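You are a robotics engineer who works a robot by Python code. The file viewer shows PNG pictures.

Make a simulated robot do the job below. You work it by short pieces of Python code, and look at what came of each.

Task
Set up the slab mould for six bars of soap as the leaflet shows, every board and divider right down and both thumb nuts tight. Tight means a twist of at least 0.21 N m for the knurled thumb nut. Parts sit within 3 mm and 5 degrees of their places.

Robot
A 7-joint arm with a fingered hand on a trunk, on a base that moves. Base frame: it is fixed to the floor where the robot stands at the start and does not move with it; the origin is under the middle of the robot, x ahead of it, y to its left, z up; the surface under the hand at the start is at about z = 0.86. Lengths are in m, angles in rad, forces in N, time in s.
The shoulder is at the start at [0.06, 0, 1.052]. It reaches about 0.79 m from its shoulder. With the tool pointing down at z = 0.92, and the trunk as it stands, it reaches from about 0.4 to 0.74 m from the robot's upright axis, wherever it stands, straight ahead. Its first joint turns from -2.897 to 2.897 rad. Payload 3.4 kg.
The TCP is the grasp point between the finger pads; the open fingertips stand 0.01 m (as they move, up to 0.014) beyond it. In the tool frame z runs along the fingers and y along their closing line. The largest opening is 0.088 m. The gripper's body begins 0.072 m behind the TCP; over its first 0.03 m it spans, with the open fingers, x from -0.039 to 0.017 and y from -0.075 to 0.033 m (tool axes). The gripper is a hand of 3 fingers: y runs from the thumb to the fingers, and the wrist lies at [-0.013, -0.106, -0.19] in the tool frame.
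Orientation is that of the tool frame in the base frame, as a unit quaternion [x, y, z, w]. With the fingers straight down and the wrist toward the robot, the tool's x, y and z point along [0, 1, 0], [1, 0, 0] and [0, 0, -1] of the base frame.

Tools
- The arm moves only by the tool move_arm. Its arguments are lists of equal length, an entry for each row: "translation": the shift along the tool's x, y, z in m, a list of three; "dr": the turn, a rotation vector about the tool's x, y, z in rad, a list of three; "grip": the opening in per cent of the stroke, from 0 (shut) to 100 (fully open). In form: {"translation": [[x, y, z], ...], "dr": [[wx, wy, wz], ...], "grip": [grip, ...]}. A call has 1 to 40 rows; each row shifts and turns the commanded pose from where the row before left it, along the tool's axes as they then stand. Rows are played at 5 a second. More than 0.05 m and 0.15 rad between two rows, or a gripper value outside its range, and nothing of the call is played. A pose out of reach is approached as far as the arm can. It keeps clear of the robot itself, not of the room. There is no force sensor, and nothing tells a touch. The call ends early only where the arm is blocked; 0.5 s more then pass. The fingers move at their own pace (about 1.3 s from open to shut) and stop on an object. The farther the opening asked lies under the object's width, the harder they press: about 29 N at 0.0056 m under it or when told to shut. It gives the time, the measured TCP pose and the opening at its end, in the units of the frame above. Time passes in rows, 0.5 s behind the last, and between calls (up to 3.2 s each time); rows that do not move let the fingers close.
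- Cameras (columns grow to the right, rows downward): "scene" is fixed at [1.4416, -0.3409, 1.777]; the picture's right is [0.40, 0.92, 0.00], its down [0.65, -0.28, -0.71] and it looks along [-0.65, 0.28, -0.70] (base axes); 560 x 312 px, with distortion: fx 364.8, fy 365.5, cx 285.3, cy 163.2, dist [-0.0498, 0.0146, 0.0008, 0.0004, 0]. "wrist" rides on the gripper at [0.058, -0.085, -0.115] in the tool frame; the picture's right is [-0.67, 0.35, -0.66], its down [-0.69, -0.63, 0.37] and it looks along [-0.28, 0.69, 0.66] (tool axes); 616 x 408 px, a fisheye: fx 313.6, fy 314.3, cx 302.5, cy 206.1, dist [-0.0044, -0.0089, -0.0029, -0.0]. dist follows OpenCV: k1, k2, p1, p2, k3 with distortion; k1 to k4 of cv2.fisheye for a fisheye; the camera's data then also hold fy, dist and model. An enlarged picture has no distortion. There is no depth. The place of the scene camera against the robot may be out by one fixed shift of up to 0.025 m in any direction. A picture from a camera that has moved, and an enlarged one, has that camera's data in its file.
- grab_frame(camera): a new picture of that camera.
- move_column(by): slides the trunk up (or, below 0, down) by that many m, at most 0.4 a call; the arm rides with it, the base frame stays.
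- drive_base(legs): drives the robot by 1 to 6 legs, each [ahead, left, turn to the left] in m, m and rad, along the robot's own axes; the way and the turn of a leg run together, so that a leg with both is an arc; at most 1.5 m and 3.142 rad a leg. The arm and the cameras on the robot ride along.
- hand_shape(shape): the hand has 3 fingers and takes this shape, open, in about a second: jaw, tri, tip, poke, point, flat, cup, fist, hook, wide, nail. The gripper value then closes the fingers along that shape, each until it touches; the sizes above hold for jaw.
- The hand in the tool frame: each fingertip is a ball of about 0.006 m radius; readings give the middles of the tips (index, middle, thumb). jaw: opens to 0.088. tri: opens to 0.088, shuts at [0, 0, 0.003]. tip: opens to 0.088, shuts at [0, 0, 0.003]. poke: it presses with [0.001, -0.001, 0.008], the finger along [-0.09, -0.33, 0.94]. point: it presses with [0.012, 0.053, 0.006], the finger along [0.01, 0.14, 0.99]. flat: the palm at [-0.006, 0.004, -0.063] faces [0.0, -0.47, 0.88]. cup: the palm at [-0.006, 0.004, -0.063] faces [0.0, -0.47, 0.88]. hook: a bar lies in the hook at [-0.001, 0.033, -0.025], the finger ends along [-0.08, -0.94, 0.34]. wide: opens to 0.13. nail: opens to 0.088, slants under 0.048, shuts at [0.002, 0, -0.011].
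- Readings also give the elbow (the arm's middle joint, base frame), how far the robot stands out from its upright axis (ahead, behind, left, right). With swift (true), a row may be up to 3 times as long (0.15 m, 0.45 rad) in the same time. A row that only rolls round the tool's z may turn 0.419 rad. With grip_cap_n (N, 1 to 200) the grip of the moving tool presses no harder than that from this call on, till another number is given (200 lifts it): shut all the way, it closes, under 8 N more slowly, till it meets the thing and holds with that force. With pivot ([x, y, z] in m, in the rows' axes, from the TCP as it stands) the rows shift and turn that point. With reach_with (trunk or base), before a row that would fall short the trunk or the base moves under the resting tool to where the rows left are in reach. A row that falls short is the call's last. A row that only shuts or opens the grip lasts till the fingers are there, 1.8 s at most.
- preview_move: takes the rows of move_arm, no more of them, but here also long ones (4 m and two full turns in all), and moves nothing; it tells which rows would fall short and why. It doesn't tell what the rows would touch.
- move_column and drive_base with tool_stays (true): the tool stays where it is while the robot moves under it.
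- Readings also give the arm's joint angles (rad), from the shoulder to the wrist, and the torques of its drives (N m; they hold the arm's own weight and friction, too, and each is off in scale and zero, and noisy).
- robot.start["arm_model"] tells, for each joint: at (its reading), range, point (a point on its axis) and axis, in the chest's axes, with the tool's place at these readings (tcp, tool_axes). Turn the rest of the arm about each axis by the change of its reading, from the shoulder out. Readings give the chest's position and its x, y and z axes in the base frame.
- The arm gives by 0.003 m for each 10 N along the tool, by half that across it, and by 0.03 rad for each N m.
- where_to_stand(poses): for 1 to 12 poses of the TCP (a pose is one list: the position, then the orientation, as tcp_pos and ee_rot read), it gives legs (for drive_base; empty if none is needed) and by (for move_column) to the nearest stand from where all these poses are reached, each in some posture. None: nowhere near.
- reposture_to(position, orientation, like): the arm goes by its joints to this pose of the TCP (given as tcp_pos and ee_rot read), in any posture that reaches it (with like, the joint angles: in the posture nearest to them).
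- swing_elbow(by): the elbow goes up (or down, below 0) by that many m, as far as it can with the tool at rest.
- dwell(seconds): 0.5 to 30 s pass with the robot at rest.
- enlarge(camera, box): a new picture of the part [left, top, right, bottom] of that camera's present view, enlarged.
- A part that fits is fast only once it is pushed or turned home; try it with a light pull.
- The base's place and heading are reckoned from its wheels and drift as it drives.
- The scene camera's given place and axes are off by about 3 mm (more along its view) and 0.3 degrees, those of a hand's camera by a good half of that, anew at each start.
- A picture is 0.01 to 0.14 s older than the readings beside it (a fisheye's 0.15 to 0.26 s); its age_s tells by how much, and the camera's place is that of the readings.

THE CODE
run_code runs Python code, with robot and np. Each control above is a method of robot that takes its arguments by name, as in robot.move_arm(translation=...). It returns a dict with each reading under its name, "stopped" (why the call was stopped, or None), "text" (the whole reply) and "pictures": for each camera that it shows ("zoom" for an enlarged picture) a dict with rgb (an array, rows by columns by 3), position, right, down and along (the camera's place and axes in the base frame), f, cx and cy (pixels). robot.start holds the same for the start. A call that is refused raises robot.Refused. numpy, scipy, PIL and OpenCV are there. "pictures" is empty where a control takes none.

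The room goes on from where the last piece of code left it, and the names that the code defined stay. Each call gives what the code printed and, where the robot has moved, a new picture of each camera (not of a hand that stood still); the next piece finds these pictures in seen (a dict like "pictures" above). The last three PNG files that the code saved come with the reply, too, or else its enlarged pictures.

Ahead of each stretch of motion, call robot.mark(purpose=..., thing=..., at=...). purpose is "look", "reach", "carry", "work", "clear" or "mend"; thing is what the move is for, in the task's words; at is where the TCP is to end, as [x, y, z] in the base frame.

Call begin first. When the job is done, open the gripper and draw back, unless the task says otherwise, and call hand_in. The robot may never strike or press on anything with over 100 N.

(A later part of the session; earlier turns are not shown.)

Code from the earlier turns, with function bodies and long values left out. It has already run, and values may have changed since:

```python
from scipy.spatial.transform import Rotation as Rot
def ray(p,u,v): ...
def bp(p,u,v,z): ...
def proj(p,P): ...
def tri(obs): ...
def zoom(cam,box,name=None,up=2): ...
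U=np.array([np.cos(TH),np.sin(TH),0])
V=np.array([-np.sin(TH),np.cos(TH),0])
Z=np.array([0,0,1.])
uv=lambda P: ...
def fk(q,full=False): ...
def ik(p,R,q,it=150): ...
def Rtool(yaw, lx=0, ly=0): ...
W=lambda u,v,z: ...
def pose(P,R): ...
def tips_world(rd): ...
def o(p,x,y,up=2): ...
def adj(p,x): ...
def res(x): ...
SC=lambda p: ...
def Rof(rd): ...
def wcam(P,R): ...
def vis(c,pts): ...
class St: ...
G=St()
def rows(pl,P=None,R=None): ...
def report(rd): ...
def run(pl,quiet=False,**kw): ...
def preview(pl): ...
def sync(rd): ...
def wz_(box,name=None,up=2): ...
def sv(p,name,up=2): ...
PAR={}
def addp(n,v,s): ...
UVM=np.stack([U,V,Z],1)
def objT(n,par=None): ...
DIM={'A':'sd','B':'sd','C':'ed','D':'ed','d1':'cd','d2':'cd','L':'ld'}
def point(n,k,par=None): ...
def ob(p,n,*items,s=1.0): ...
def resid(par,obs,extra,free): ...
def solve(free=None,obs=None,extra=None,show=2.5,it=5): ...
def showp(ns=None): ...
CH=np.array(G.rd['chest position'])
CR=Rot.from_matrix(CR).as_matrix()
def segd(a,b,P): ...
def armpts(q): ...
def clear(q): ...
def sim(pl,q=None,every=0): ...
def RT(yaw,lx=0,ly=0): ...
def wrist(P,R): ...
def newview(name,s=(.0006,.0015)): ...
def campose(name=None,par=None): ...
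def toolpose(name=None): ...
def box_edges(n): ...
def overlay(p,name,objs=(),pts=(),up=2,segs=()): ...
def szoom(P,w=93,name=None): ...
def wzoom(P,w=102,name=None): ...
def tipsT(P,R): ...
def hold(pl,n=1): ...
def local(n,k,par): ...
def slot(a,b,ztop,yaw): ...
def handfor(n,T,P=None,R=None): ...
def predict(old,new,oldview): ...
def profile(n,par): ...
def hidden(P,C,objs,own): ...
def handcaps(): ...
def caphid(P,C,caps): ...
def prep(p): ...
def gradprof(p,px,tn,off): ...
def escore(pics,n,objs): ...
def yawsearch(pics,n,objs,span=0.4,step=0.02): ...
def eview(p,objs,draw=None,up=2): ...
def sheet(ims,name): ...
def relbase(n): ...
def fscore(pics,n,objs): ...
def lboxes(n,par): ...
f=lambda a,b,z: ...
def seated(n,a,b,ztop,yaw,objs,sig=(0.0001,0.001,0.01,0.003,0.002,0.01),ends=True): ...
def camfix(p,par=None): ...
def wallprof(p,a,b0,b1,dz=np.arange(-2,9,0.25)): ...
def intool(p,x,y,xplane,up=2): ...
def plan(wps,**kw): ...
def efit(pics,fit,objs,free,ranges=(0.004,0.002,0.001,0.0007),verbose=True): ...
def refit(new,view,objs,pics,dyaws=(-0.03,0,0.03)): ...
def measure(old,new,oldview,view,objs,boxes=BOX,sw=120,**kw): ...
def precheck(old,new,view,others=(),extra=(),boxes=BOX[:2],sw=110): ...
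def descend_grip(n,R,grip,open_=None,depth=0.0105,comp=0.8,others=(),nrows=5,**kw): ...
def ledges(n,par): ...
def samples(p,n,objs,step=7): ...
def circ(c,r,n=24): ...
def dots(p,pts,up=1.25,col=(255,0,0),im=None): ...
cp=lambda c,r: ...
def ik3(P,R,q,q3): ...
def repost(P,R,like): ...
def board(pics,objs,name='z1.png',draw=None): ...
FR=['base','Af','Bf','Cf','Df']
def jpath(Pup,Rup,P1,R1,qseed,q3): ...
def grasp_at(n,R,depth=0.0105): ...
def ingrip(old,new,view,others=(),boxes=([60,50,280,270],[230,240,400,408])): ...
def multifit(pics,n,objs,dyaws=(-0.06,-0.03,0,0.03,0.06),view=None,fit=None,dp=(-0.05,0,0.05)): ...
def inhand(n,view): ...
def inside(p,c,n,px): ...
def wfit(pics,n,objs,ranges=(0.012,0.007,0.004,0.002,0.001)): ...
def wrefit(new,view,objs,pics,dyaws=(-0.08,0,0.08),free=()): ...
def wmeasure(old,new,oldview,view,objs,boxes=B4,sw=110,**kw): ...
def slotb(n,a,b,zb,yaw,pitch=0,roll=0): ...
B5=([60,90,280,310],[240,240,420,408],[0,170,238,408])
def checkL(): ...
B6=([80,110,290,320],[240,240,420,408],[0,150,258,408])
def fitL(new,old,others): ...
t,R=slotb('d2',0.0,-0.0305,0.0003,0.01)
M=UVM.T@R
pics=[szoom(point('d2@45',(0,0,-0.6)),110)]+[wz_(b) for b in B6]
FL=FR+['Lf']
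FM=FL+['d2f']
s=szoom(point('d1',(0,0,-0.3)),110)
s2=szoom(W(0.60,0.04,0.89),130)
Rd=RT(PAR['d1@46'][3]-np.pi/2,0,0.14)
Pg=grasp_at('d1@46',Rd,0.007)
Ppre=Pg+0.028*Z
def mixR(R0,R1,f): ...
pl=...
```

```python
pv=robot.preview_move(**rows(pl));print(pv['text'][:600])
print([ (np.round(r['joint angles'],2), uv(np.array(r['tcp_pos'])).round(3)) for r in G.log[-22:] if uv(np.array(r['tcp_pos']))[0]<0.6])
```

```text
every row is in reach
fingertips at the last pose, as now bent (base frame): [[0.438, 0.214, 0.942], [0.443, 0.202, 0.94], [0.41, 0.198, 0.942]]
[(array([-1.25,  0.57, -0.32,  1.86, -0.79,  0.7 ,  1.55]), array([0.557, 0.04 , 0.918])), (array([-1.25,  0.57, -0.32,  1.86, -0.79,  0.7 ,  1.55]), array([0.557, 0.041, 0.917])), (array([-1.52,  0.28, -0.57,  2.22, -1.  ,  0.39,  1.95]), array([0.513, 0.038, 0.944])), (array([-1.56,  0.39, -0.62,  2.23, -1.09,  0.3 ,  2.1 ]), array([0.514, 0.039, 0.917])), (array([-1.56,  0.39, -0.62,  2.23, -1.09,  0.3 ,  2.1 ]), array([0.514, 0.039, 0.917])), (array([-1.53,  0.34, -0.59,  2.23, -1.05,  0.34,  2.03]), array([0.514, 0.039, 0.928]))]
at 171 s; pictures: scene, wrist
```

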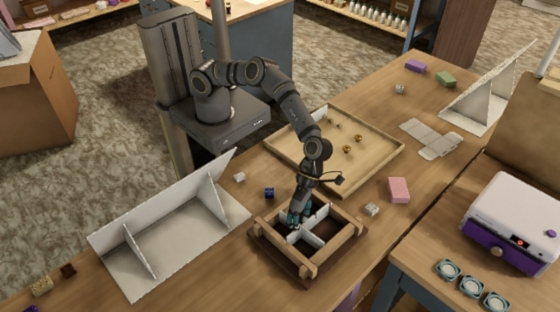

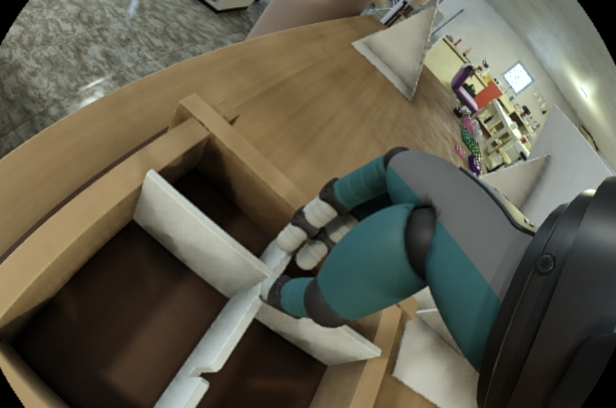

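```python
robot.mark(purpose='reach',thing='second cross divider',at=[float(x) for x in Pg])
rd=run(pl)
```

```text
t 176.8 stopped None uvz [0.4678 0.0387 0.9446] err mm(uvz) [-2.4694  0.1385  0.6926] rot err [-0.0007 -0.0019 -0.0008] gap 0.0199
  q [-1.641, 0.209, -0.555, 2.314, -1.075, 0.478, 2.124] tau [-0.01, -5.02, -0.79, -3.57, -0.34, 0.05, 0.06] elbow [ 0.2478 -0.1822  1.3544] chest z 1.1068
at 177 s; pictures: scene, wrist
```

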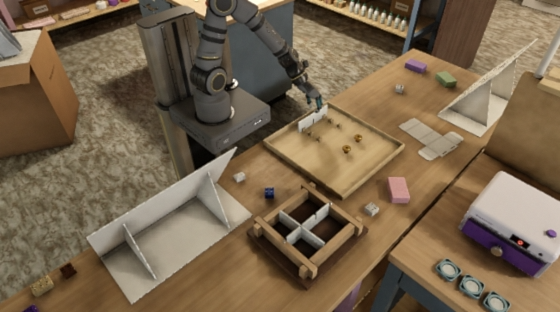

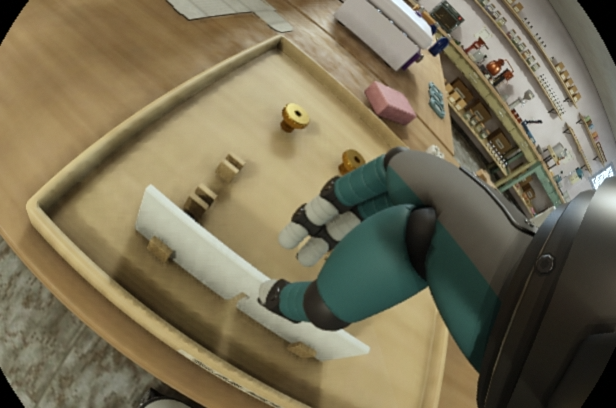

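```python
precheck('d1@46','d1@47','v47',boxes=B5)
```

```text
sc/d1@47 n109 0.51 | v47/d1@47 n159 0.22 | v47/d1@47 n141 0.16 | v47/d1@47 n93 0.36
d1@47 [0.4706 0.0368 0.9199 1.5845] moved [ 0.0003 -0.0005  0.0002  0.0032] score 4.193794066874806
v47 [-0.0022  0.001  -0.0002  0.0023  0.0014 -0.001 ] +- [0.0005 0.0006 0.0004 0.0022 0.0018 0.0023]
tool-cmd [-0.0008  0.0016 -0.0001] [-0.0021 -0.0045 -0.0016]
at 177 s; pictures: z1.png
```

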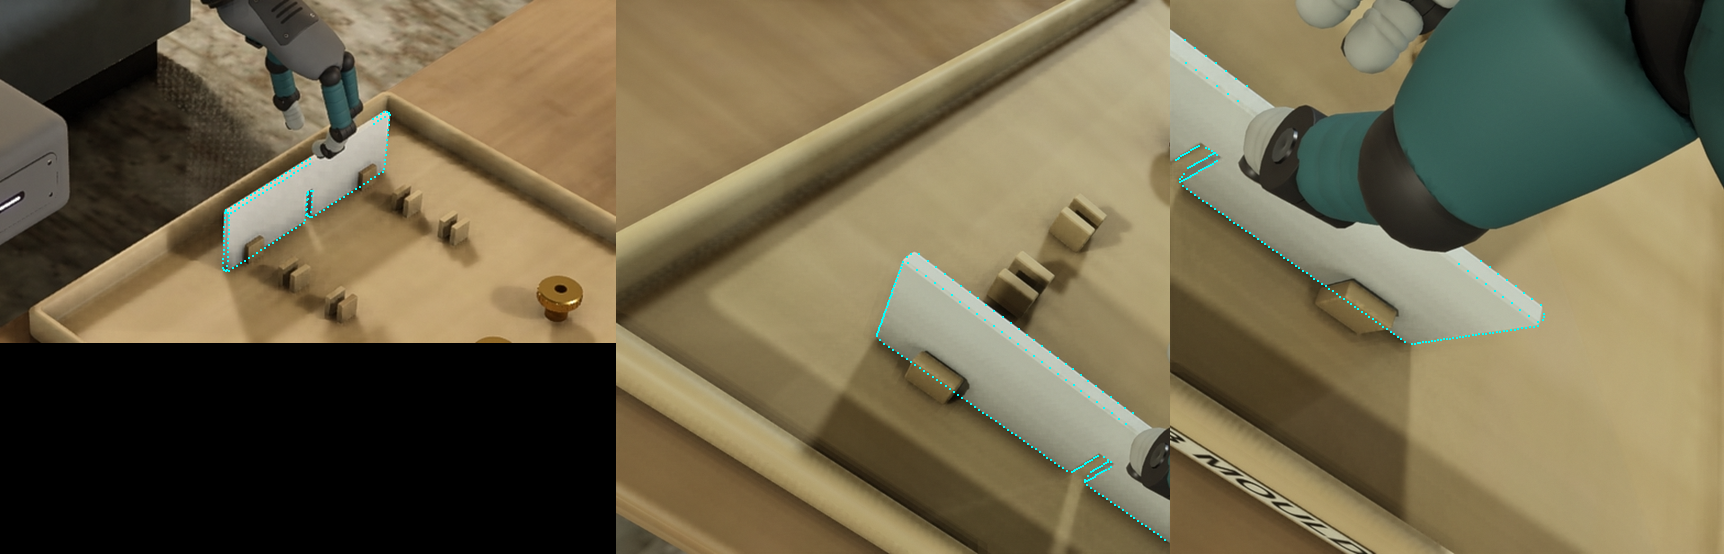

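```python
Rd=RT(PAR['d1@47'][3]-np.pi/2,0,0.14)
descend_grip('d1@47',Rd,1.5,depth=0.007,comp=0.6,grip_cap_n=9)
```

```text
t 178.3 stopped None uvz [0.47   0.0379 0.9169] err mm(uvz) [-1.1048  0.8582  0.7137] rot err [-0.0011 -0.0048 -0.0036] gap 0.0199
  q [-1.656, 0.318, -0.579, 2.323, -1.187, 0.391, 2.288] tau [-0.35, -5.87, -1.45, -2.87, -0.3, 0.1, 0.07] elbow [ 0.2457 -0.1565  1.3467] chest z 1.1068
   sc/d1@47x n110 0.33
moved [-0.0001  0.0003  0.     -0.0019] 4.351706476598358
t 180.5 stopped None uvz [0.4698 0.0379 0.9167] err mm(uvz) [-1.3274  0.8362  0.5137] rot err [-0.0023 -0.0031 -0.0051] gap 0.0003
  q [-1.656, 0.318, -0.579, 2.325, -1.187, 0.393, 2.288] tau [0.0, -5.94, -0.75, -3.32, -0.24, 0.11, 0.08] elbow [ 0.2457 -0.1565  1.3467] chest z 1.1068
[[0.0049, 0.005, 0.0038], [-0.0086, 0.005, 0.003], [-0.0003, -0.009, 0.0009]]
at 181 s; pictures: scene, wrist, z1.png
```

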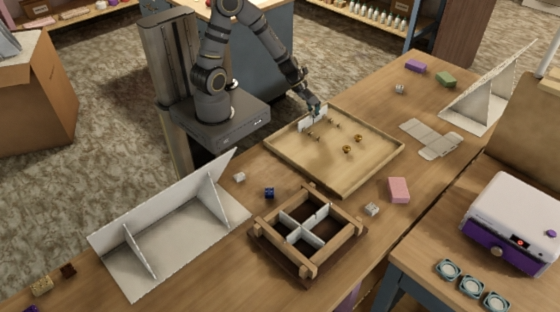

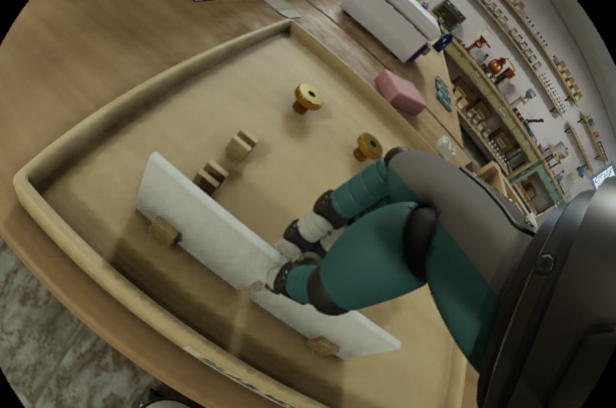

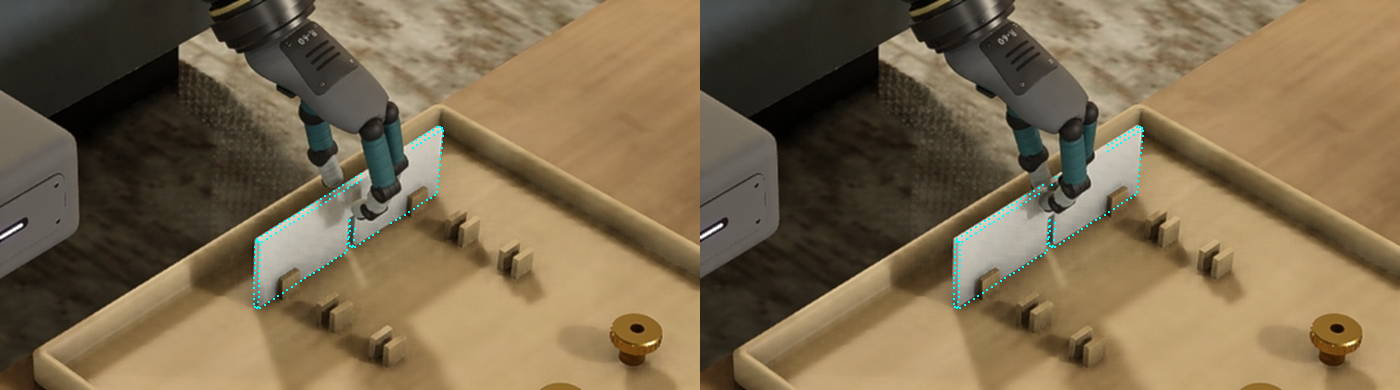

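```python
ingrip('d1@47','d1@48','v48',boxes=B5);print(inhand('d1@48','v48'))
```

```text
sc/d1@48 n111 0.38 | v48/d1@48 n125 0.21 | v48/d1@48 n98 0.24 | v48/d1@48 n78 0.36
d1@48 [ 0.4697  0.0371  0.92    1.5804 -0.0061 -0.0007] +- [0.0004 0.0005 0.0004 0.0023 0.0036 0.0033]
v48 [-0.0004  0.0001  0.0002  0.0005  0.0004 -0.0001] +- [0.0006 0.0006 0.0005 0.0026 0.0027 0.0024]
(array([-0. , -1.3, -5.3]), array([-0.136, -0.002, -0.   ]))
at 181 s; pictures: z1.png
```

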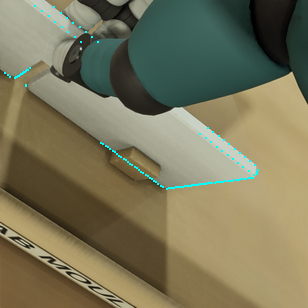

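```python
n='d1@48'
Pt,Rt=toolpose('v48');print(uv(Pt-G.P))
Ph,Rh=handfor(n,slotb('d1',0.0,0.0305,0.062,0.045,0.02))
print(uv(Ph),Rot.from_matrix(Rh@G.R.T).as_rotvec())
P0=G.P.copy()
p1=plan([(P0+0.03*Z,None,None,0.3),(P0+0.075*Z+0.02*U-0.01*V,mixR(G.R,Rh,0.04),None,0.7),(W(0.60,-0.08,1.015),mixR(G.R,Rh,0.35),None,0.8),(W(0.78,-0.27,1.015),mixR(G.R,Rh,0.88),None,0.8),(Ph,Rh,None,0.5)])
pl=hold(p1,2)
sim(pl,every=3)
for p,r,g in pl[:7]: print(uv(p-G.P)*1000)
```

```text
[-0.      0.0008 -0.0014]
[ 0.8242 -0.327   0.994 ] [-0.0186  0.0149 -1.522 ]
0 [-1.65  0.31 -0.57  2.32 -1.18  0.39  2.27] 0.0 [0.353 0.53 ]
3 [-1.61  0.17 -0.55  2.31 -1.04  0.5   2.06] 0.0 [0.353 0.533]
6 [-1.53  0.06 -0.61  2.25 -0.91  0.64  1.88] 0.0 [0.353 0.501]
9 [-1.4   0.1  -0.72  2.16 -0.79  0.7   1.81] 0.0 [0.353 0.441]
12 [-1.2   0.28 -0.79  1.99 -0.59  0.71  1.7 ] 0.0 [0.306 0.382]
15 [-0.93  0.51 -0.77  1.72 -0.35  0.8   1.6 ] 0.0 [0.265 0.335]
18 [-0.63  0.77 -0.73  1.33 -0.17  0.99  1.57] 0.0001 [0.245 0.314]
21 [-0.41  0.99 -0.7   0.98 -0.08  1.15  1.59] 0.0001 [0.245 0.312]
24 [-0.34  1.06 -0.69  0.85 -0.05  1.21  1.6 ] 0.0 [0.239 0.313]
rows 26 q [-0.34  1.06 -0.69  0.85 -0.05  1.21  1.6 ] err 0.0001 clear 0.239 cam 0.311 ext 0.549
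[ 0.     -0.      2.4882]
[ 0.0175 -0.0087 10.8564]
[ 0.6546 -0.3274 23.0139]
[ 5.2199 -2.6452 40.015 ]
[15.7136 -8.8384 61.1565]
[ 32.0136 -22.2848  75.6431]
[ 52.792  -42.2605  82.1022]
at 181 s; pictures: none, as the robot has not moved
```

```python
robot.mark(purpose='carry',thing='second cross divider',at=[float(x) for x in Ph-0.047*Z])
rd=run(pl)
```

```text
t 186.7 stopped None uvz [ 0.8248 -0.3261  0.9945] err mm(uvz) [0.6612 0.9125 0.52  ] rot err [-0.0001 -0.0029  0.0042] gap 0.0003
  q [-0.326, 1.052, -0.653, 0.85, -0.087, 1.208, 1.607] tau [-0.63, -13.26, -2.84, -4.04, -0.6, -0.2, 0.07] elbow [ 0.4721 -0.2027  1.2137] chest z 1.1076
at 187 s; pictures: scene, wrist
```

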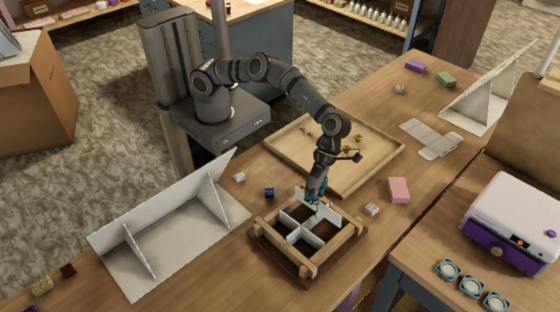

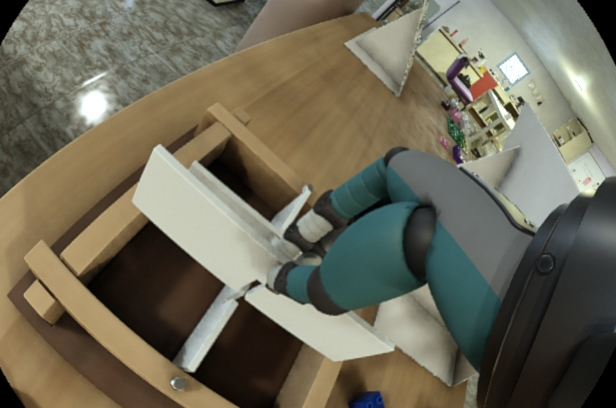

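```python
wmeasure('d1@48','d1@49','v48','v49',FM,boxes=B6)
```

```text
[(269, 0.24104907025200853, 0.966542750929368), (269, 0.2361480833214162, 0.9628252788104089), (269, 0.24181591216573473, 0.9628252788104089)]
(268, 0.23906382327219883, 0.9626865671641791) v49 [ 0.002   0.0007  0.0005 -0.0017 -0.0018 -0.0006]
d1@49 top [  1.9  30.1 115.7] yaw 0.0413 roll 0.0510 pitch -0.0404 bottom ends [87.5 36.3 67.2] [-79.6  29.4  60.5]
wrist only: d1@49 top [  1.9  30.2 115.9] yaw 0.0419 roll 0.0511 pitch -0.0414 bottom ends [87.5 36.4 67.5] [-79.6  29.4  60.5]
tool-cmd [0.0019 0.0001 0.0004] [-0.0054 -0.0022  0.0019] inhand (array([-0.3, -0.9, -5.2]), array([-0.081,  0.049,  0.014]))
at 187 s; pictures: z1.png
```

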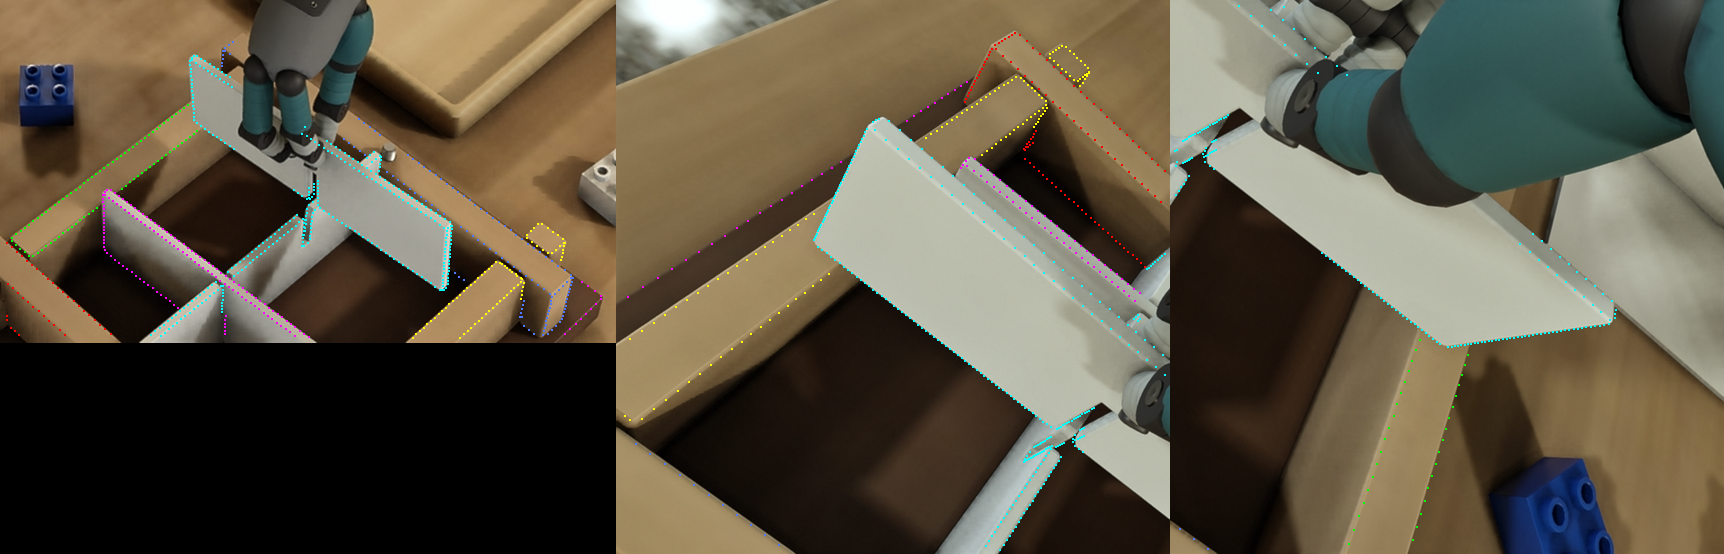

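```python
n='d1@49'
P1,R1=handfor(n,slotb('d1',0.0007,0.0305,0.057,0.0,-0.036,0.005))
P2,R2=handfor(n,slotb('d1',0.0006,0.0305,0.0465,0.0,-0.036,0.005))
pl=hold(plan([(P1,R1,None,0.2),(P2,R2,None,0.2)]),1)
for p,r,g in pl: print(uv(p-G.P)*1000)
sim(pl,every=2)
rd=run(pl)
```

```text
[-0.2016 -0.0074 -0.4282]
[-0.8539 -0.0314 -1.816 ]
[-1.8297 -0.0672 -3.9941]
[-2.7079 -0.0992 -7.0672]
[ -3.1463  -0.1144 -11.8461]
[ -3.2487  -0.1173 -15.8936]
[ -3.2641  -0.1176 -17.2214]
[ -3.2641  -0.1176 -17.2214]
0 [-0.33  1.06 -0.65  0.85 -0.09  1.21  1.61] 0.0 [0.238 0.314]
2 [-0.34  1.07 -0.67  0.84 -0.1   1.23  1.64] 0.0 [0.241 0.315]
4 [-0.35  1.1  -0.68  0.84 -0.1   1.23  1.67] 0.0 [0.242 0.317]
6 [-0.35  1.1  -0.68  0.84 -0.1   1.22  1.68] 0.0 [0.241 0.318]
rows 8 q [-0.35  1.1  -0.68  0.84 -0.1   1.22  1.68] err 0.0001 clear 0.238 cam 0.314 ext 0.550
t 188.6 stopped None uvz [ 0.8204 -0.3287  0.9763] err mm(uvz) [-0.4917 -1.5642 -0.4586] rot err [-0.0004  0.0042  0.0013] gap 0.0003
  q [-0.346, 1.101, -0.674, 0.845, -0.105, 1.22, 1.674] tau [-0.48, -13.64, -2.92, -3.96, -0.62, -0.15, 0.09] elbow [ 0.4764 -0.1993  1.2028] chest z 1.1076
at 189 s; pictures: scene, wrist
```

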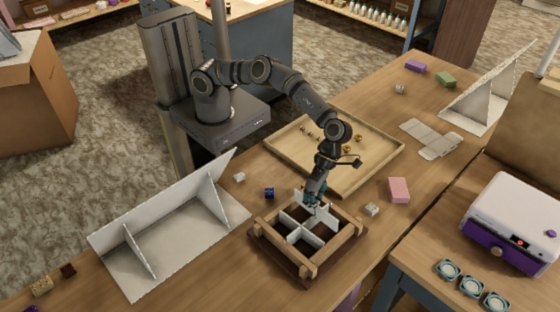

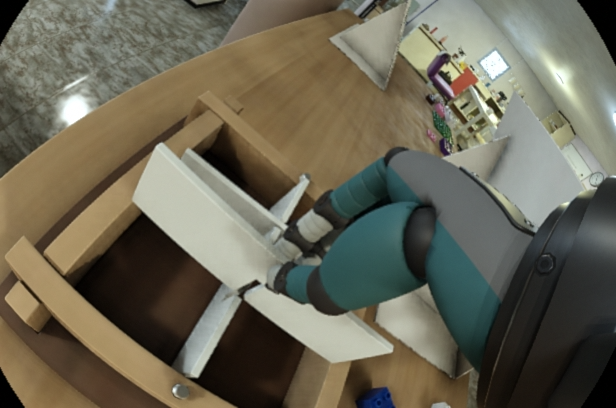

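```python
wmeasure('d1@49','d1@50','v49','v50',FM,boxes=B6)
```

```text
[(289, 0.2223837376679536, 0.9930795847750865), (289, 0.2247764568472701, 0.9930795847750865), (289, 0.2249187141656982, 0.9930795847750865)]
(288, 0.21513809186127136, 0.9930555555555556) v50 [ 0.0004 -0.0007  0.0002 -0.0012 -0.0005  0.0017]
d1@50 top [-1.9 27.8 98.8] yaw -0.0119 roll 0.0160 pitch -0.0430 bottom ends [83.9 27.7 50.4] [-83.3  29.7  43.2]
wrist only: d1@50 top [-1.8 27.9 98.9] yaw -0.0125 roll 0.0169 pitch -0.0421 bottom ends [84.  27.7 50.4] [-83.2  29.8  43.4]
tool-cmd [ 0.0013 -0.0024  0.0007] [-0.0042  0.002   0.0006] inhand (array([-0.3, -0.9, -5.3]), array([-0.07 ,  0.057,  0.025]))
at 189 s; pictures: z1.png
```

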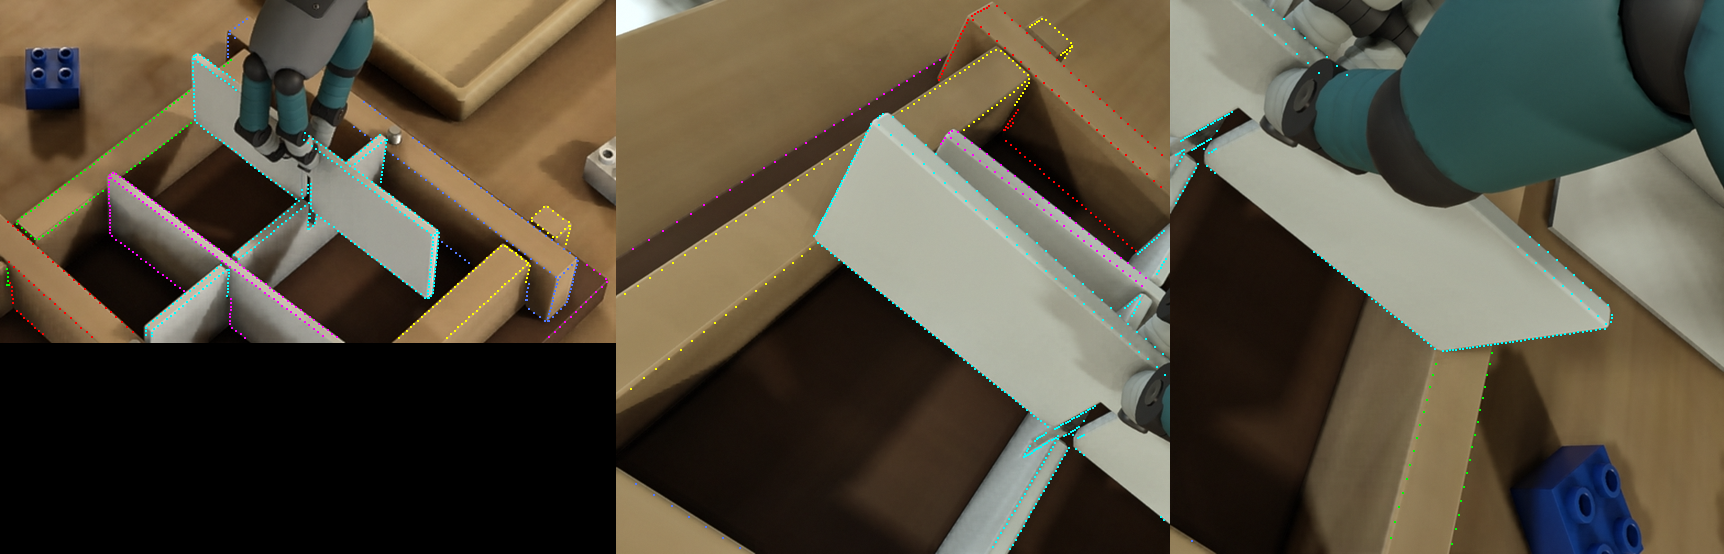

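```python
P1=G.P+0.0018*V-0.0065*Z+0.0001*U
P2=G.P+0.0022*V-0.0095*Z-0.0012*U
P3=G.P+0.0022*V-0.017*Z-0.0010*U
R1=Rot.from_rotvec([0,0,0.008]).as_matrix()@G.R
pl=hold(plan([(P1,R1,None,0.12),(P2,R1,None,0.08),(P3,R1,None,0.12)]),1)
for p,r,g in pl: print(uv(p-G.P)*1000)
q=np.array(G.rd['joint angles'])
for p,R,g in pl:
    q,e=ik(CR.T@(p-CH),CR.T@R,q);print(q.round(4))
rd=run(pl)
```

```text
[ 0.0102  0.223  -0.8077]
[-0.0083  0.8909 -3.2893]
[-0.3113  1.6721 -6.6566]
[-0.8533  2.0807 -9.9556]
[ -1.0546   2.1891 -13.5951]
[ -1.0209   2.1997 -16.1768]
[ -1.    2.2 -17. ]
[ -1.    2.2 -17. ]
[-0.3503  1.1032 -0.6745  0.8454 -0.1051  1.2193  1.6807]
[-0.3528  1.1049 -0.6738  0.8511 -0.1055  1.2122  1.6825]
[-0.3569  1.1065 -0.6733  0.8608 -0.106   1.2022  1.6857]
[-0.3607  1.1078 -0.6731  0.8709 -0.1063  1.193   1.6898]
[-0.3623  1.1119 -0.6725  0.8764 -0.106   1.1854  1.6943]
[-0.3626  1.1159 -0.6719  0.8782 -0.1055  1.1809  1.6972]
[-0.3626  1.1172 -0.6717  0.8786 -0.1054  1.1795  1.6982]
[-0.3626  1.1172 -0.6717  0.8786 -0.1054  1.1795  1.6982]
t 190.3 stopped None uvz [ 0.819  -0.3239  0.9611] err mm(uvz) [-0.8662  1.0431  1.3414] rot err [ 0.0041 -0.0026 -0.    ] gap 0.0003
  q [-0.365, 1.11, -0.67, 0.888, -0.105, 1.176, 1.698] tau [-0.87, -13.22, -2.68, -4.01, -0.39, -0.04, 0.05] elbow [ 0.4761 -0.1961  1.2024] chest z 1.1076
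at 190 s; pictures: scene, wrist
```

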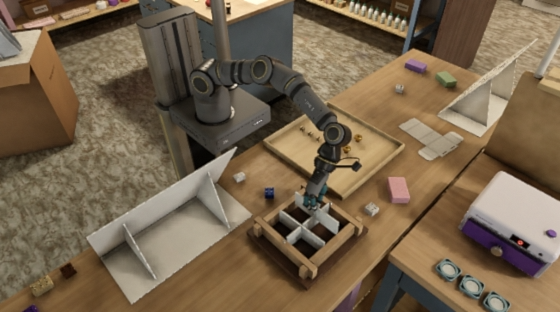

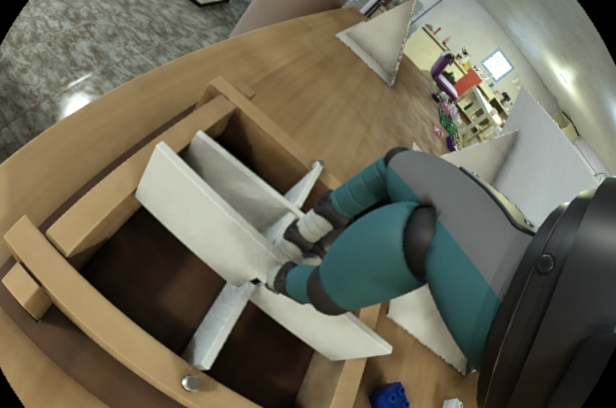

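```python
wmeasure('d1@50','d1@51','v50','v51',FM,boxes=B6)
```

```text
[(244, 0.22735931312567045, 1.0), (244, 0.22672979170017354, 1.0), (244, 0.23031128384545527, 1.0)]
(243, 0.22467820338167402, 0.9958847736625515) v51 [ 0.0022 -0.0017  0.0002 -0.0018 -0.0029  0.0026]
d1@51 top [-3.2 32.7 82.8] yaw -0.0107 roll -0.0301 pitch -0.0572 bottom ends [83.3 30.3 35.7] [-83.7  32.   26.1]
wrist only: d1@51 top [-3.2 32.9 83. ] yaw -0.0100 roll -0.0302 pitch -0.0580 bottom ends [83.3 30.4 36. ] [-83.8  32.1  26.3]
tool-cmd [0.001  0.0002 0.0018] [-0.0023 -0.0043  0.0001] inhand (array([-0.3, -1. , -5.2]), array([-0.063,  0.009,  0.028]))
at 190 s; pictures: z1.png
```

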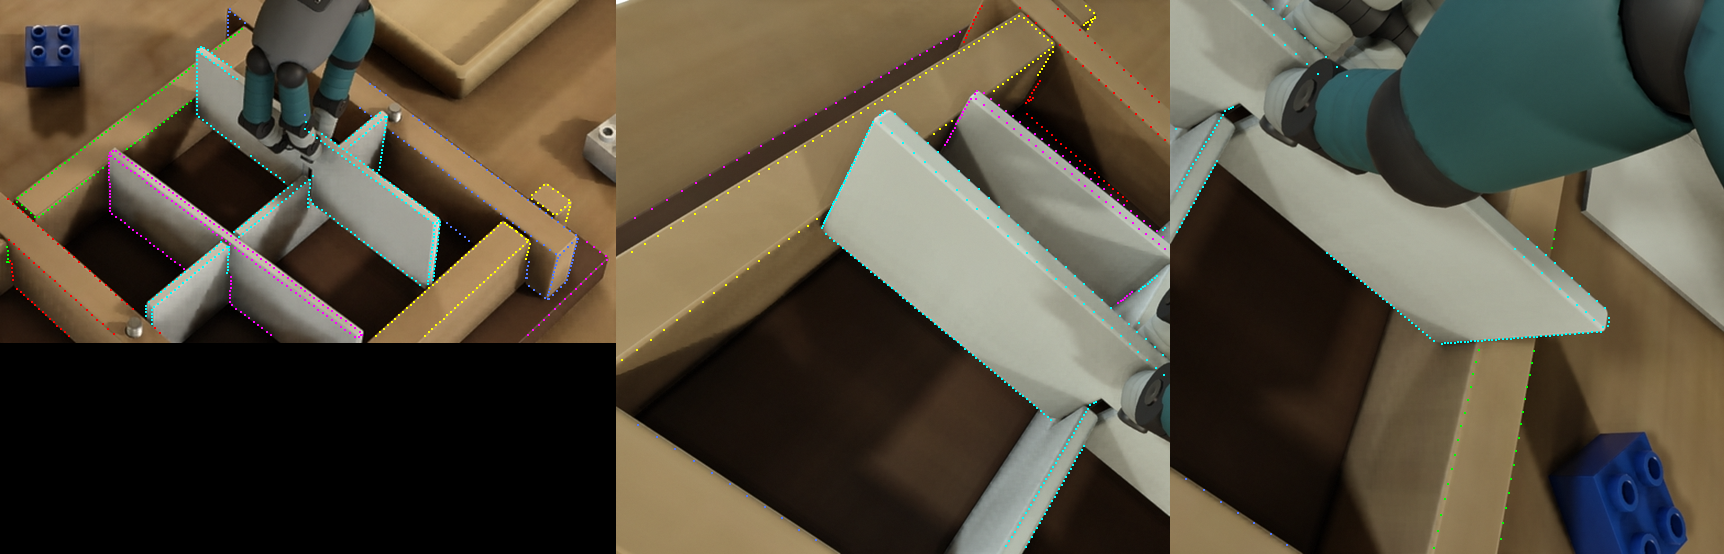

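```python
n='d1@51'
P1,R1=handfor(n,slotb('d1',-0.0001,0.0297,0.0165,-0.004,-0.025,-0.03))
pl=hold(plan([(P1,R1,None,0.13)]),1)
for p,r,g in pl: print(uv(p-G.P)*1000)
rd=run(pl)
```

```text
[ 0.1213 -0.1129 -1.1107]
[ 0.5172 -0.4815 -4.7353]
[ 1.0482 -0.9759 -9.5971]
[  1.4444  -1.3447 -13.2243]
[  1.566   -1.4579 -14.3373]
[  1.566   -1.4579 -14.3373]
t 191.6 stopped None uvz [ 0.8217 -0.326   0.9458] err mm(uvz) [0.2    0.4246 0.3788] rot err [-0.0009 -0.0015  0.0023] gap 0.0003
  q [-0.335, 1.166, -0.656, 0.82, -0.099, 1.201, 1.681] tau [0.04, -13.71, -2.85, -3.84, -0.57, -0.09, 0.02] elbow [ 0.482  -0.1988  1.1851] chest z 1.1076
at 192 s; pictures: scene, wrist
```

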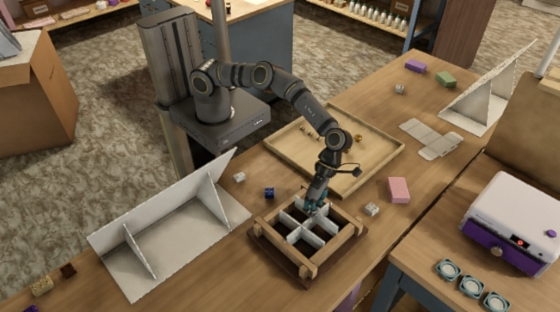

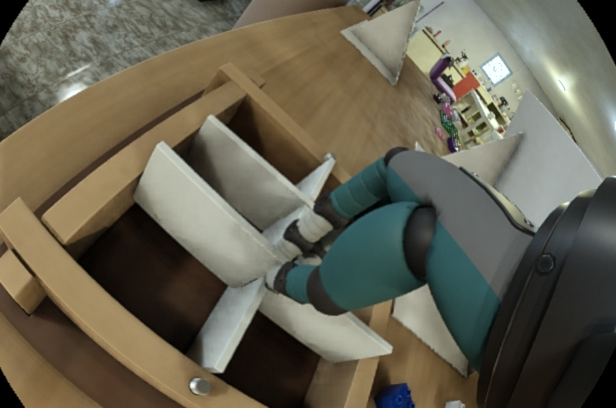

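```python
wmeasure('d1@51','d1@52','v51','v52',FM,boxes=B6)
```

```text
[(233, 0.25906369920472594, 1.0), (233, 0.2560858008031655, 1.0), (233, 0.25695675511298516, 1.0)]
(233, 0.22586288182906705, 1.0) v52 [ 0.0008  0.0002  0.0004 -0.0053 -0.0008 -0.0023]
d1@52 top [-1.  31.4 67.3] yaw -0.0076 roll 0.0029 pitch -0.0173 bottom ends [83.6 30.9 16.7] [-83.8  32.1  13.8]
wrist only: d1@52 top [-1.3 31.7 67.7] yaw -0.0049 roll 0.0003 pitch -0.0211 bottom ends [83.5 31.3 17.4] [-83.8  32.1  13.9]
tool-cmd [0.0013 0.0007 0.0007] [-0.0087 -0.0007 -0.0018] inhand (array([-0.1, -0.7, -5. ]), array([-0.067,  0.048,  0.033]))
at 192 s; pictures: z1.png
```

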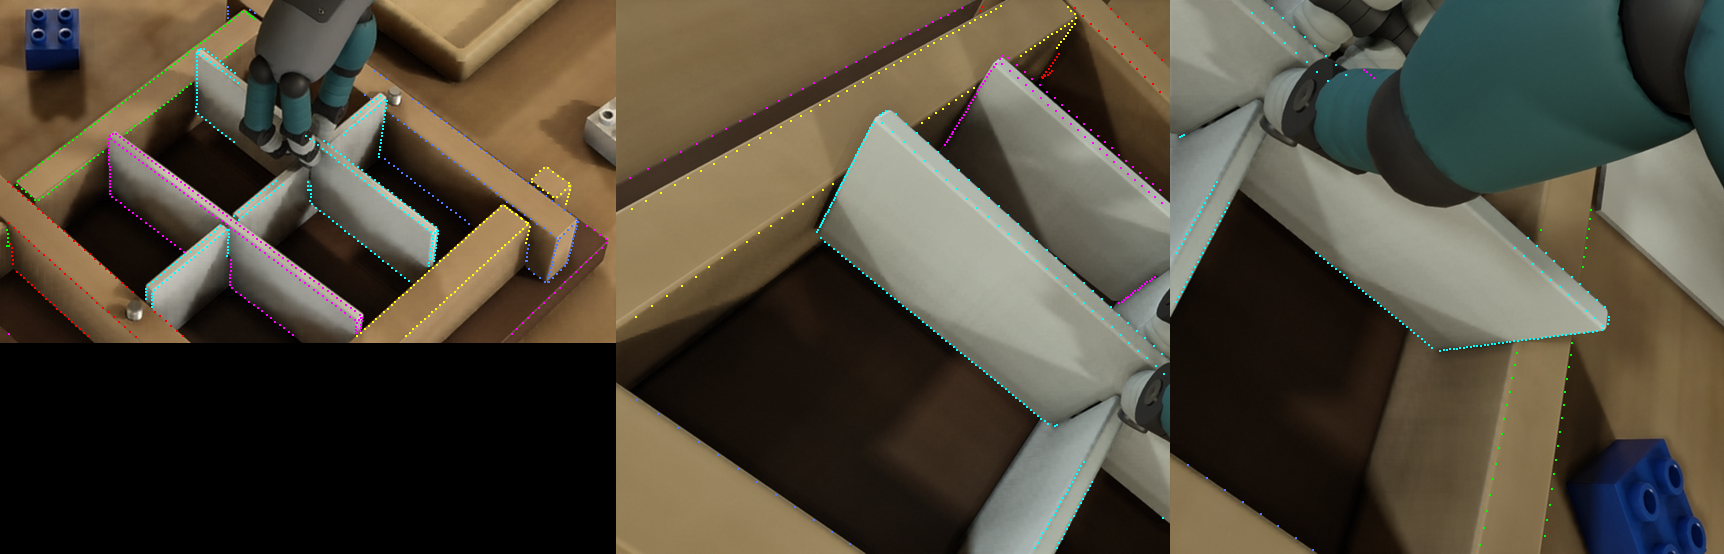

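```python
robot.mark(purpose='clear',thing='second cross divider',at=[float(x) for x in G.P])
pl=[[G.P,G.R,g] for g in (5.5,9.5,15,23)]
rd=run(pl);print(rd['fingertips'])
```

```text
t 193.8 stopped None uvz [ 0.8215 -0.3261  0.9461] err mm(uvz) [0.0352 0.2735 0.6788] rot err [-0.0032 -0.0032  0.0022] gap 0.0178
  q [-0.335, 1.166, -0.656, 0.822, -0.099, 1.201, 1.681] tau [-0.24, -13.12, -2.7, -3.79, -0.58, -0.06, 0.03] elbow [ 0.482  -0.1988  1.1851] chest z 1.1076
[[0.0047, 0.0161, 0.0035], [-0.0101, 0.0157, 0.0038], [-0.0007, -0.0171, 0.0035]]
at 194 s; pictures: scene, wrist
```

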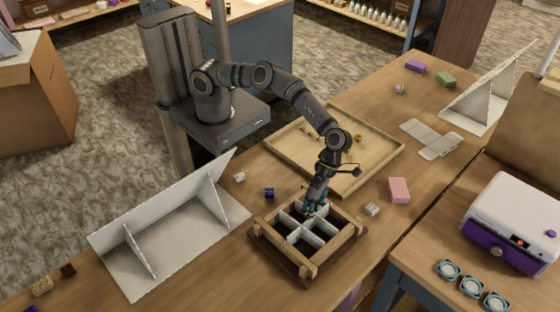

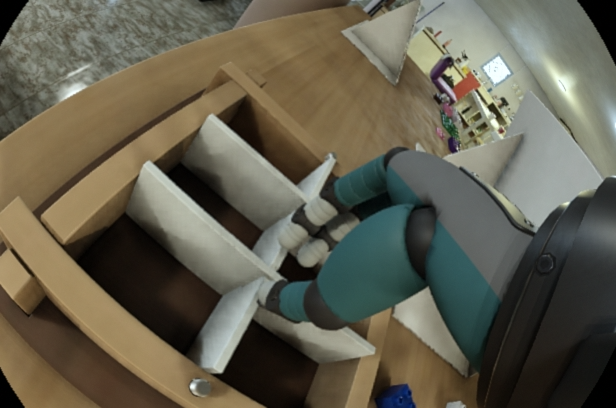

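```python
newview('v53')
t,R=slotb('d1',0.0,0.0308,0.0003,0.0);M=UVM.T@R
addp('d1@53',np.r_[UVM.T@t,np.arctan2(M[1,0],M[0,0]),0,0],[.003,.003,.01,.1,.1,.05])
pics=[szoom(point('d1@53',(0,0,-0.6)),110)]+[wz_(b) for b in B6]
wrefit('d1@53','v53',FM,pics)
addp('d2@53',PAR['d2f'],[.003,.003,.003,.1,.1,.05])
efit(pics,['d2@53'],FL+['d1@53','d2@53'],['d2@53'],ranges=(0.003,0.002,0.001));relbase('d2@53')
```

```text
[(191, 0.15382793744594364, 1.0), (191, 0.15940054603015336, 1.0), (191, 0.15335748168685426, 1.0)]
(191, 0.16238007022003664, 1.0) v53 [ 0.0007 -0.0006 -0.0005 -0.0035 -0.0009  0.0005]
d1@53 top [ 0.1 31.3 52.7] yaw 0.0147 roll 0.0134 pitch -0.0009 bottom ends [83.8 33.2  0.8] [-83.6  30.8   0.6]
wrist only: d1@53 top [ 0.2 31.2 52.6] yaw 0.0138 roll 0.0138 pitch 0.0003 bottom ends [83.8 33.1  0.6] [-83.5  30.8   0.6]
tool-cmd [ 0.0012 -0.0001 -0.0001] [-0.0069 -0.002   0.0008] inhand (array([-0. , -1.9,  8.7]), array([-0.084,  0.058,  0.014]))
   sc/d2@53 n137 0.46 | v53/d2@53 n107 0.29 | v53/d2@53 n42 0.70
d2@53 top [  0.2 -29.6  52.7] yaw 0.0571 roll -0.0252 pitch 0.0020 bottom ends [ 83.7 -26.2   0.5] [-83.4 -35.7   0.9]
at 194 s; pictures: z1.png
```

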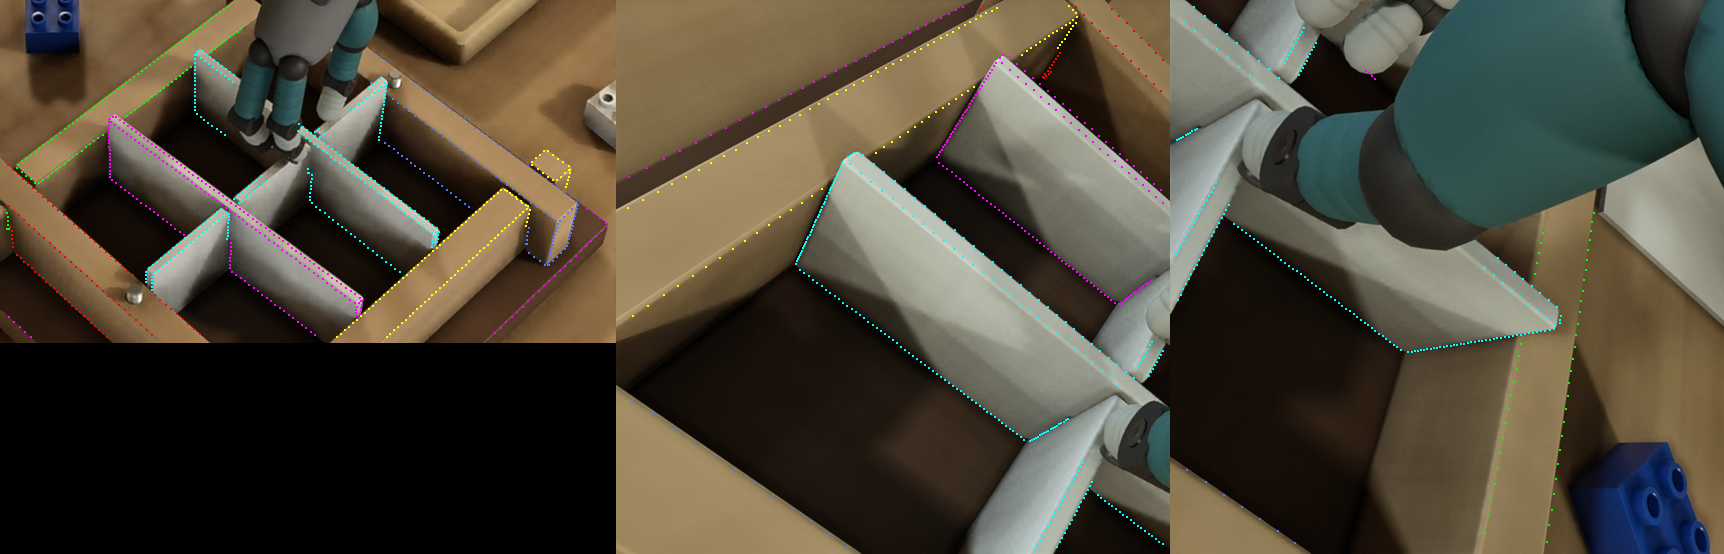

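```python
addp('d1f',PAR['d1@53'],[.001,.001,.001,.02,.02,.02]);FA=FM+['d1f']
tb,Rb=objT('base')
def BL(a,b,z): return tb+Rb@np.array([a,b,z])/1000
def toBL(P): return (Rb.T@(np.array(P)-tb)*1000)
tips=np.array([[0.005,0.016,0.0035],[-0.0095,0.0158,0.0035],[-0.0005,-0.0165,0.003]])
print([toBL(G.P+G.R@t).round(1) for t in tips],toBL(G.P))
Rn=RT(-np.pi/2+0.0134,0,0.10)
print(Rot.from_matrix(Rn@G.R.T).as_rotvec())
mid=Rn@tips[:2].mean(0)
def tcp_for(a,b,z): return BL(a,b,z)-mid
Pa=tcp_for(-64,-46,64);Pb=tcp_for(-64,-46,47.5);Pc=tcp_for(-64,-36.8,47.5)
p1=plan([(G.P+0.012*Z-0.004*U-0.003*V,None,None,0.4),(tcp_for(-56,-40,69),Rn,None,0.6),(Pb+0.008*Z,Rn,None,0.4),(Pb,Rn,None,0.3)])
p2=plan([(Pc,Rn,None,0.12)],P=Pb,R=Rn)
pl=hold(p1+p2,1)
for p,r,g in pl: print([toBL(p+r@t).round(1) for t in tips])
sim(pl)
```

```text
[array([ 3.9, 13.9, 59.1]), array([-10.5,  13.7,  57.9]), array([-2.4, 46.2, 57.9])] [-1.7245 29.8461 61.5947]
[ 0.0425 -0.0016 -0.0228]
[array([ 2.7, 12.8, 61.7]), array([-11.8,  12.7,  60.5]), array([-3.6, 45.2, 60.5])]
[array([-3.4,  7.1, 67.6]), array([-17.9,   7. ,  66.4]), array([-9.6, 39.5, 66.5])]
[array([-16.4,  -6.1,  70.3]), array([-30.8,  -6.2,  69.1]), array([-22.4,  26.3,  69.5])]
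[array([-31.9, -22.3,  70. ]), array([-46.3, -22.3,  68.6]), array([-37.7,  10.1,  69.5])]
[array([-45.7, -36.4,  66.8]), array([-60.1, -36.2,  65.3]), array([-51.3,  -3.9,  66.6])]
[array([-53.9, -43.8,  58.5]), array([-68.3, -43.6,  57. ]), array([-59.4, -11.3,  58.4])]
[array([-56.5, -45.9,  50.7]), array([-70.9, -45.7,  49.2]), array([-62. , -13.4,  50.6])]
[array([-56.8, -46.1,  48.2]), array([-71.2, -45.9,  46.8]), array([-62.3, -13.6,  48.2])]
[array([-56.8, -45.4,  48.2]), array([-71.2, -45.2,  46.8]), array([-62.3, -12.9,  48.2])]
[array([-56.8, -43.1,  48.2]), array([-71.2, -42.9,  46.8]), array([-62.3, -10.6,  48.2])]
[array([-56.8, -39.9,  48.2]), array([-71.2, -39.7,  46.8]), array([-62.3,  -7.4,  48.2])]
[array([-56.8, -37.6,  48.2]), array([-71.2, -37.4,  46.8]), array([-62.3,  -5.1,  48.2])]
[array([-56.8, -36.9,  48.2]), array([-71.2, -36.7,  46.8]), array([-62.3,  -4.4,  48.2])]
[array([-56.8, -36.9,  48.2]), array([-71.2, -36.7,  46.8]), array([-62.3,  -4.4,  48.2])]
rows 14 q [-0.42  0.93 -0.71  1.35 -0.13  0.9   1.67] err 0.0001 clear 0.180 cam 0.243 ext 0.551
at 194 s; pictures: none, as the robot has not moved
```

```python
robot.mark(purpose='work',thing='first cross divider, pushed square',at=[float(x) for x in Pc])
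rd=run(pl)
```

```text
t 196.7 stopped None uvz [ 0.7628 -0.3767  0.9363] err mm(uvz) [1.0184 1.2508 1.2663] rot err [-0.0055 -0.0029  0.002 ] gap 0.0178
  q [-0.417, 0.923, -0.709, 1.358, -0.133, 0.894, 1.67] tau [-0.06, -11.39, -3.31, -4.08, -0.42, -0.07, 0.02] elbow [ 0.4492 -0.1913  1.2444] chest z 1.1076
at 197 s; pictures: scene, wrist
```

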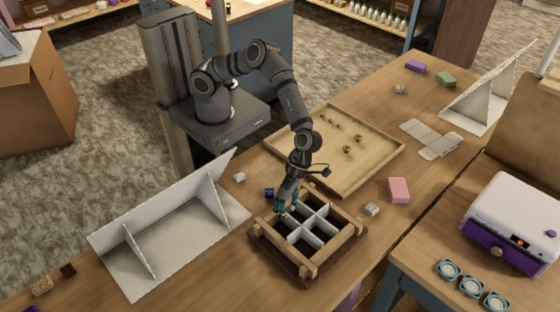

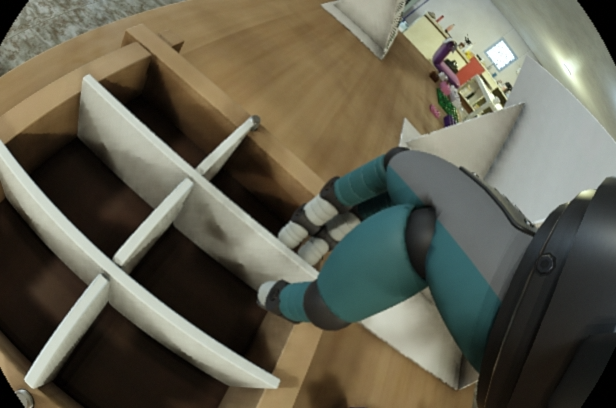

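```python
newview('v54')
t,R=slotb('d2',0.0,-0.030,0.0005,0.02);M=UVM.T@R
addp('d2@54',np.r_[UVM.T@t,np.arctan2(M[1,0],M[0,0]),0,0],[.002,.003,.001,.1,.1,.02])
pics=[szoom(point('d2@54',(0,0,-0.6)),110)]+[wz_(b) for b in ([130,60,330,300],[200,200,400,408],[30,130,258,408])]
wrefit('d2@54','v54',FL+['d1f'],pics)
```

```text
[(159, 0.13247513375401024, 1.0), (159, 0.116868516290479, 1.0), (159, 0.11543809372575493, 1.0)]
(159, 0.11498563868475989, 1.0) v54 [ 0.001  -0.0011  0.0008  0.0015 -0.0002 -0.0005]
d2@54 top [  0.1 -29.5  53. ] yaw 0.0078 roll -0.0105 pitch 0.0062 bottom ends [ 83.4 -29.4   0.5] [-83.9 -30.7   1.5]
wrist only: d2@54 top [ -0.2 -29.8  52.5] yaw 0.0143 roll -0.0084 pitch -0.0025 bottom ends [ 83.6 -29.1   0.8] [-83.8 -31.5   0.3]
tool-cmd [ 0.0011 -0.0018  0.0007] [-0.0031 -0.0032  0.0014] inhand (array([60.9,  6.9,  5.3]), array([-0.109, -0.007, -0.007]))
at 197 s; pictures: z1.png
```

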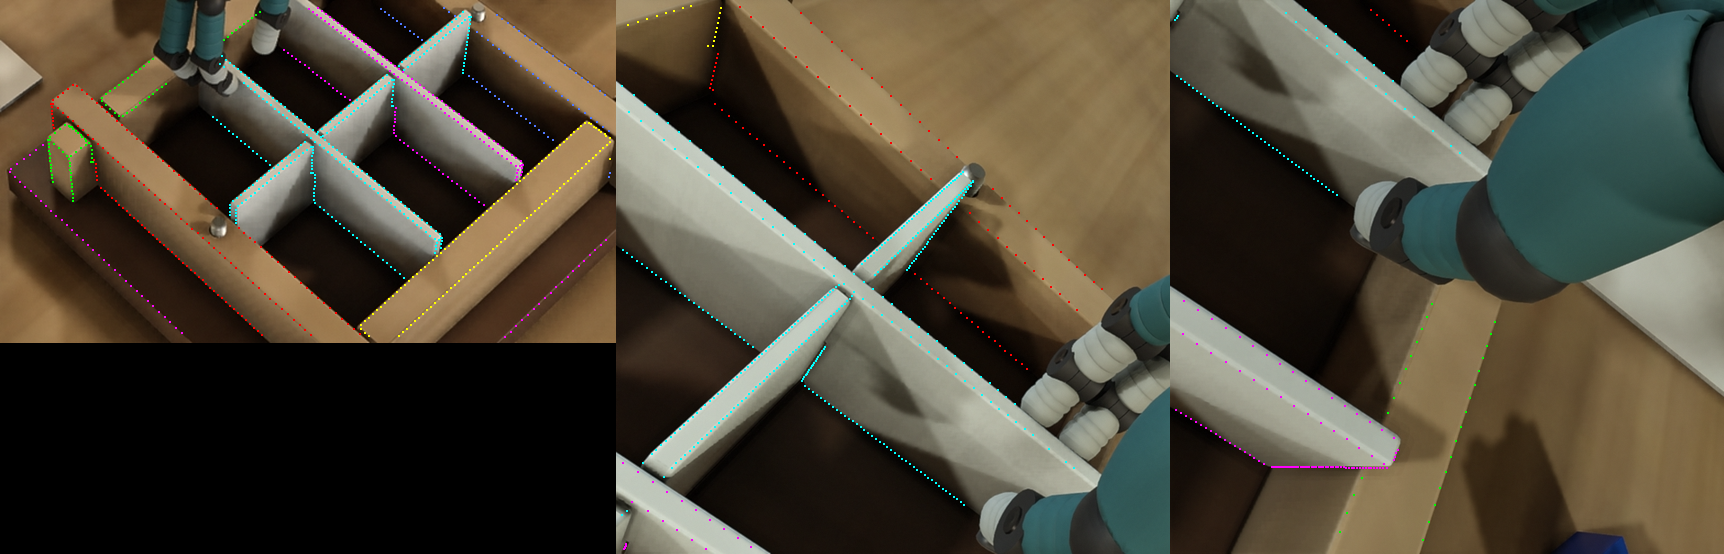

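```python
addp('d2f',PAR['d2@54'],[.001,.001,.001,.02,.02,.02])
print(PAR.get('n1'),PAR.get('n2'),PAR['bd'])
s1=szoom(W(0.660,0.086,0.882),40);s2=szoom(W(0.670,0.006,0.882),40)
s3=szoom(point('base',('s',-1)),40)
sheet([s1['rgb'],s2['rgb'],s3['rgb']],'z1.png')
```

```text
[0.6617 0.0861 0.8906] [0.6715 0.0056 0.8906] [0.1248 0.1348 0.0185 0.0937 0.0097 0.1237 0.0033 0.0892 0.098  0.048 ]
at 197 s; pictures: z1.png
```

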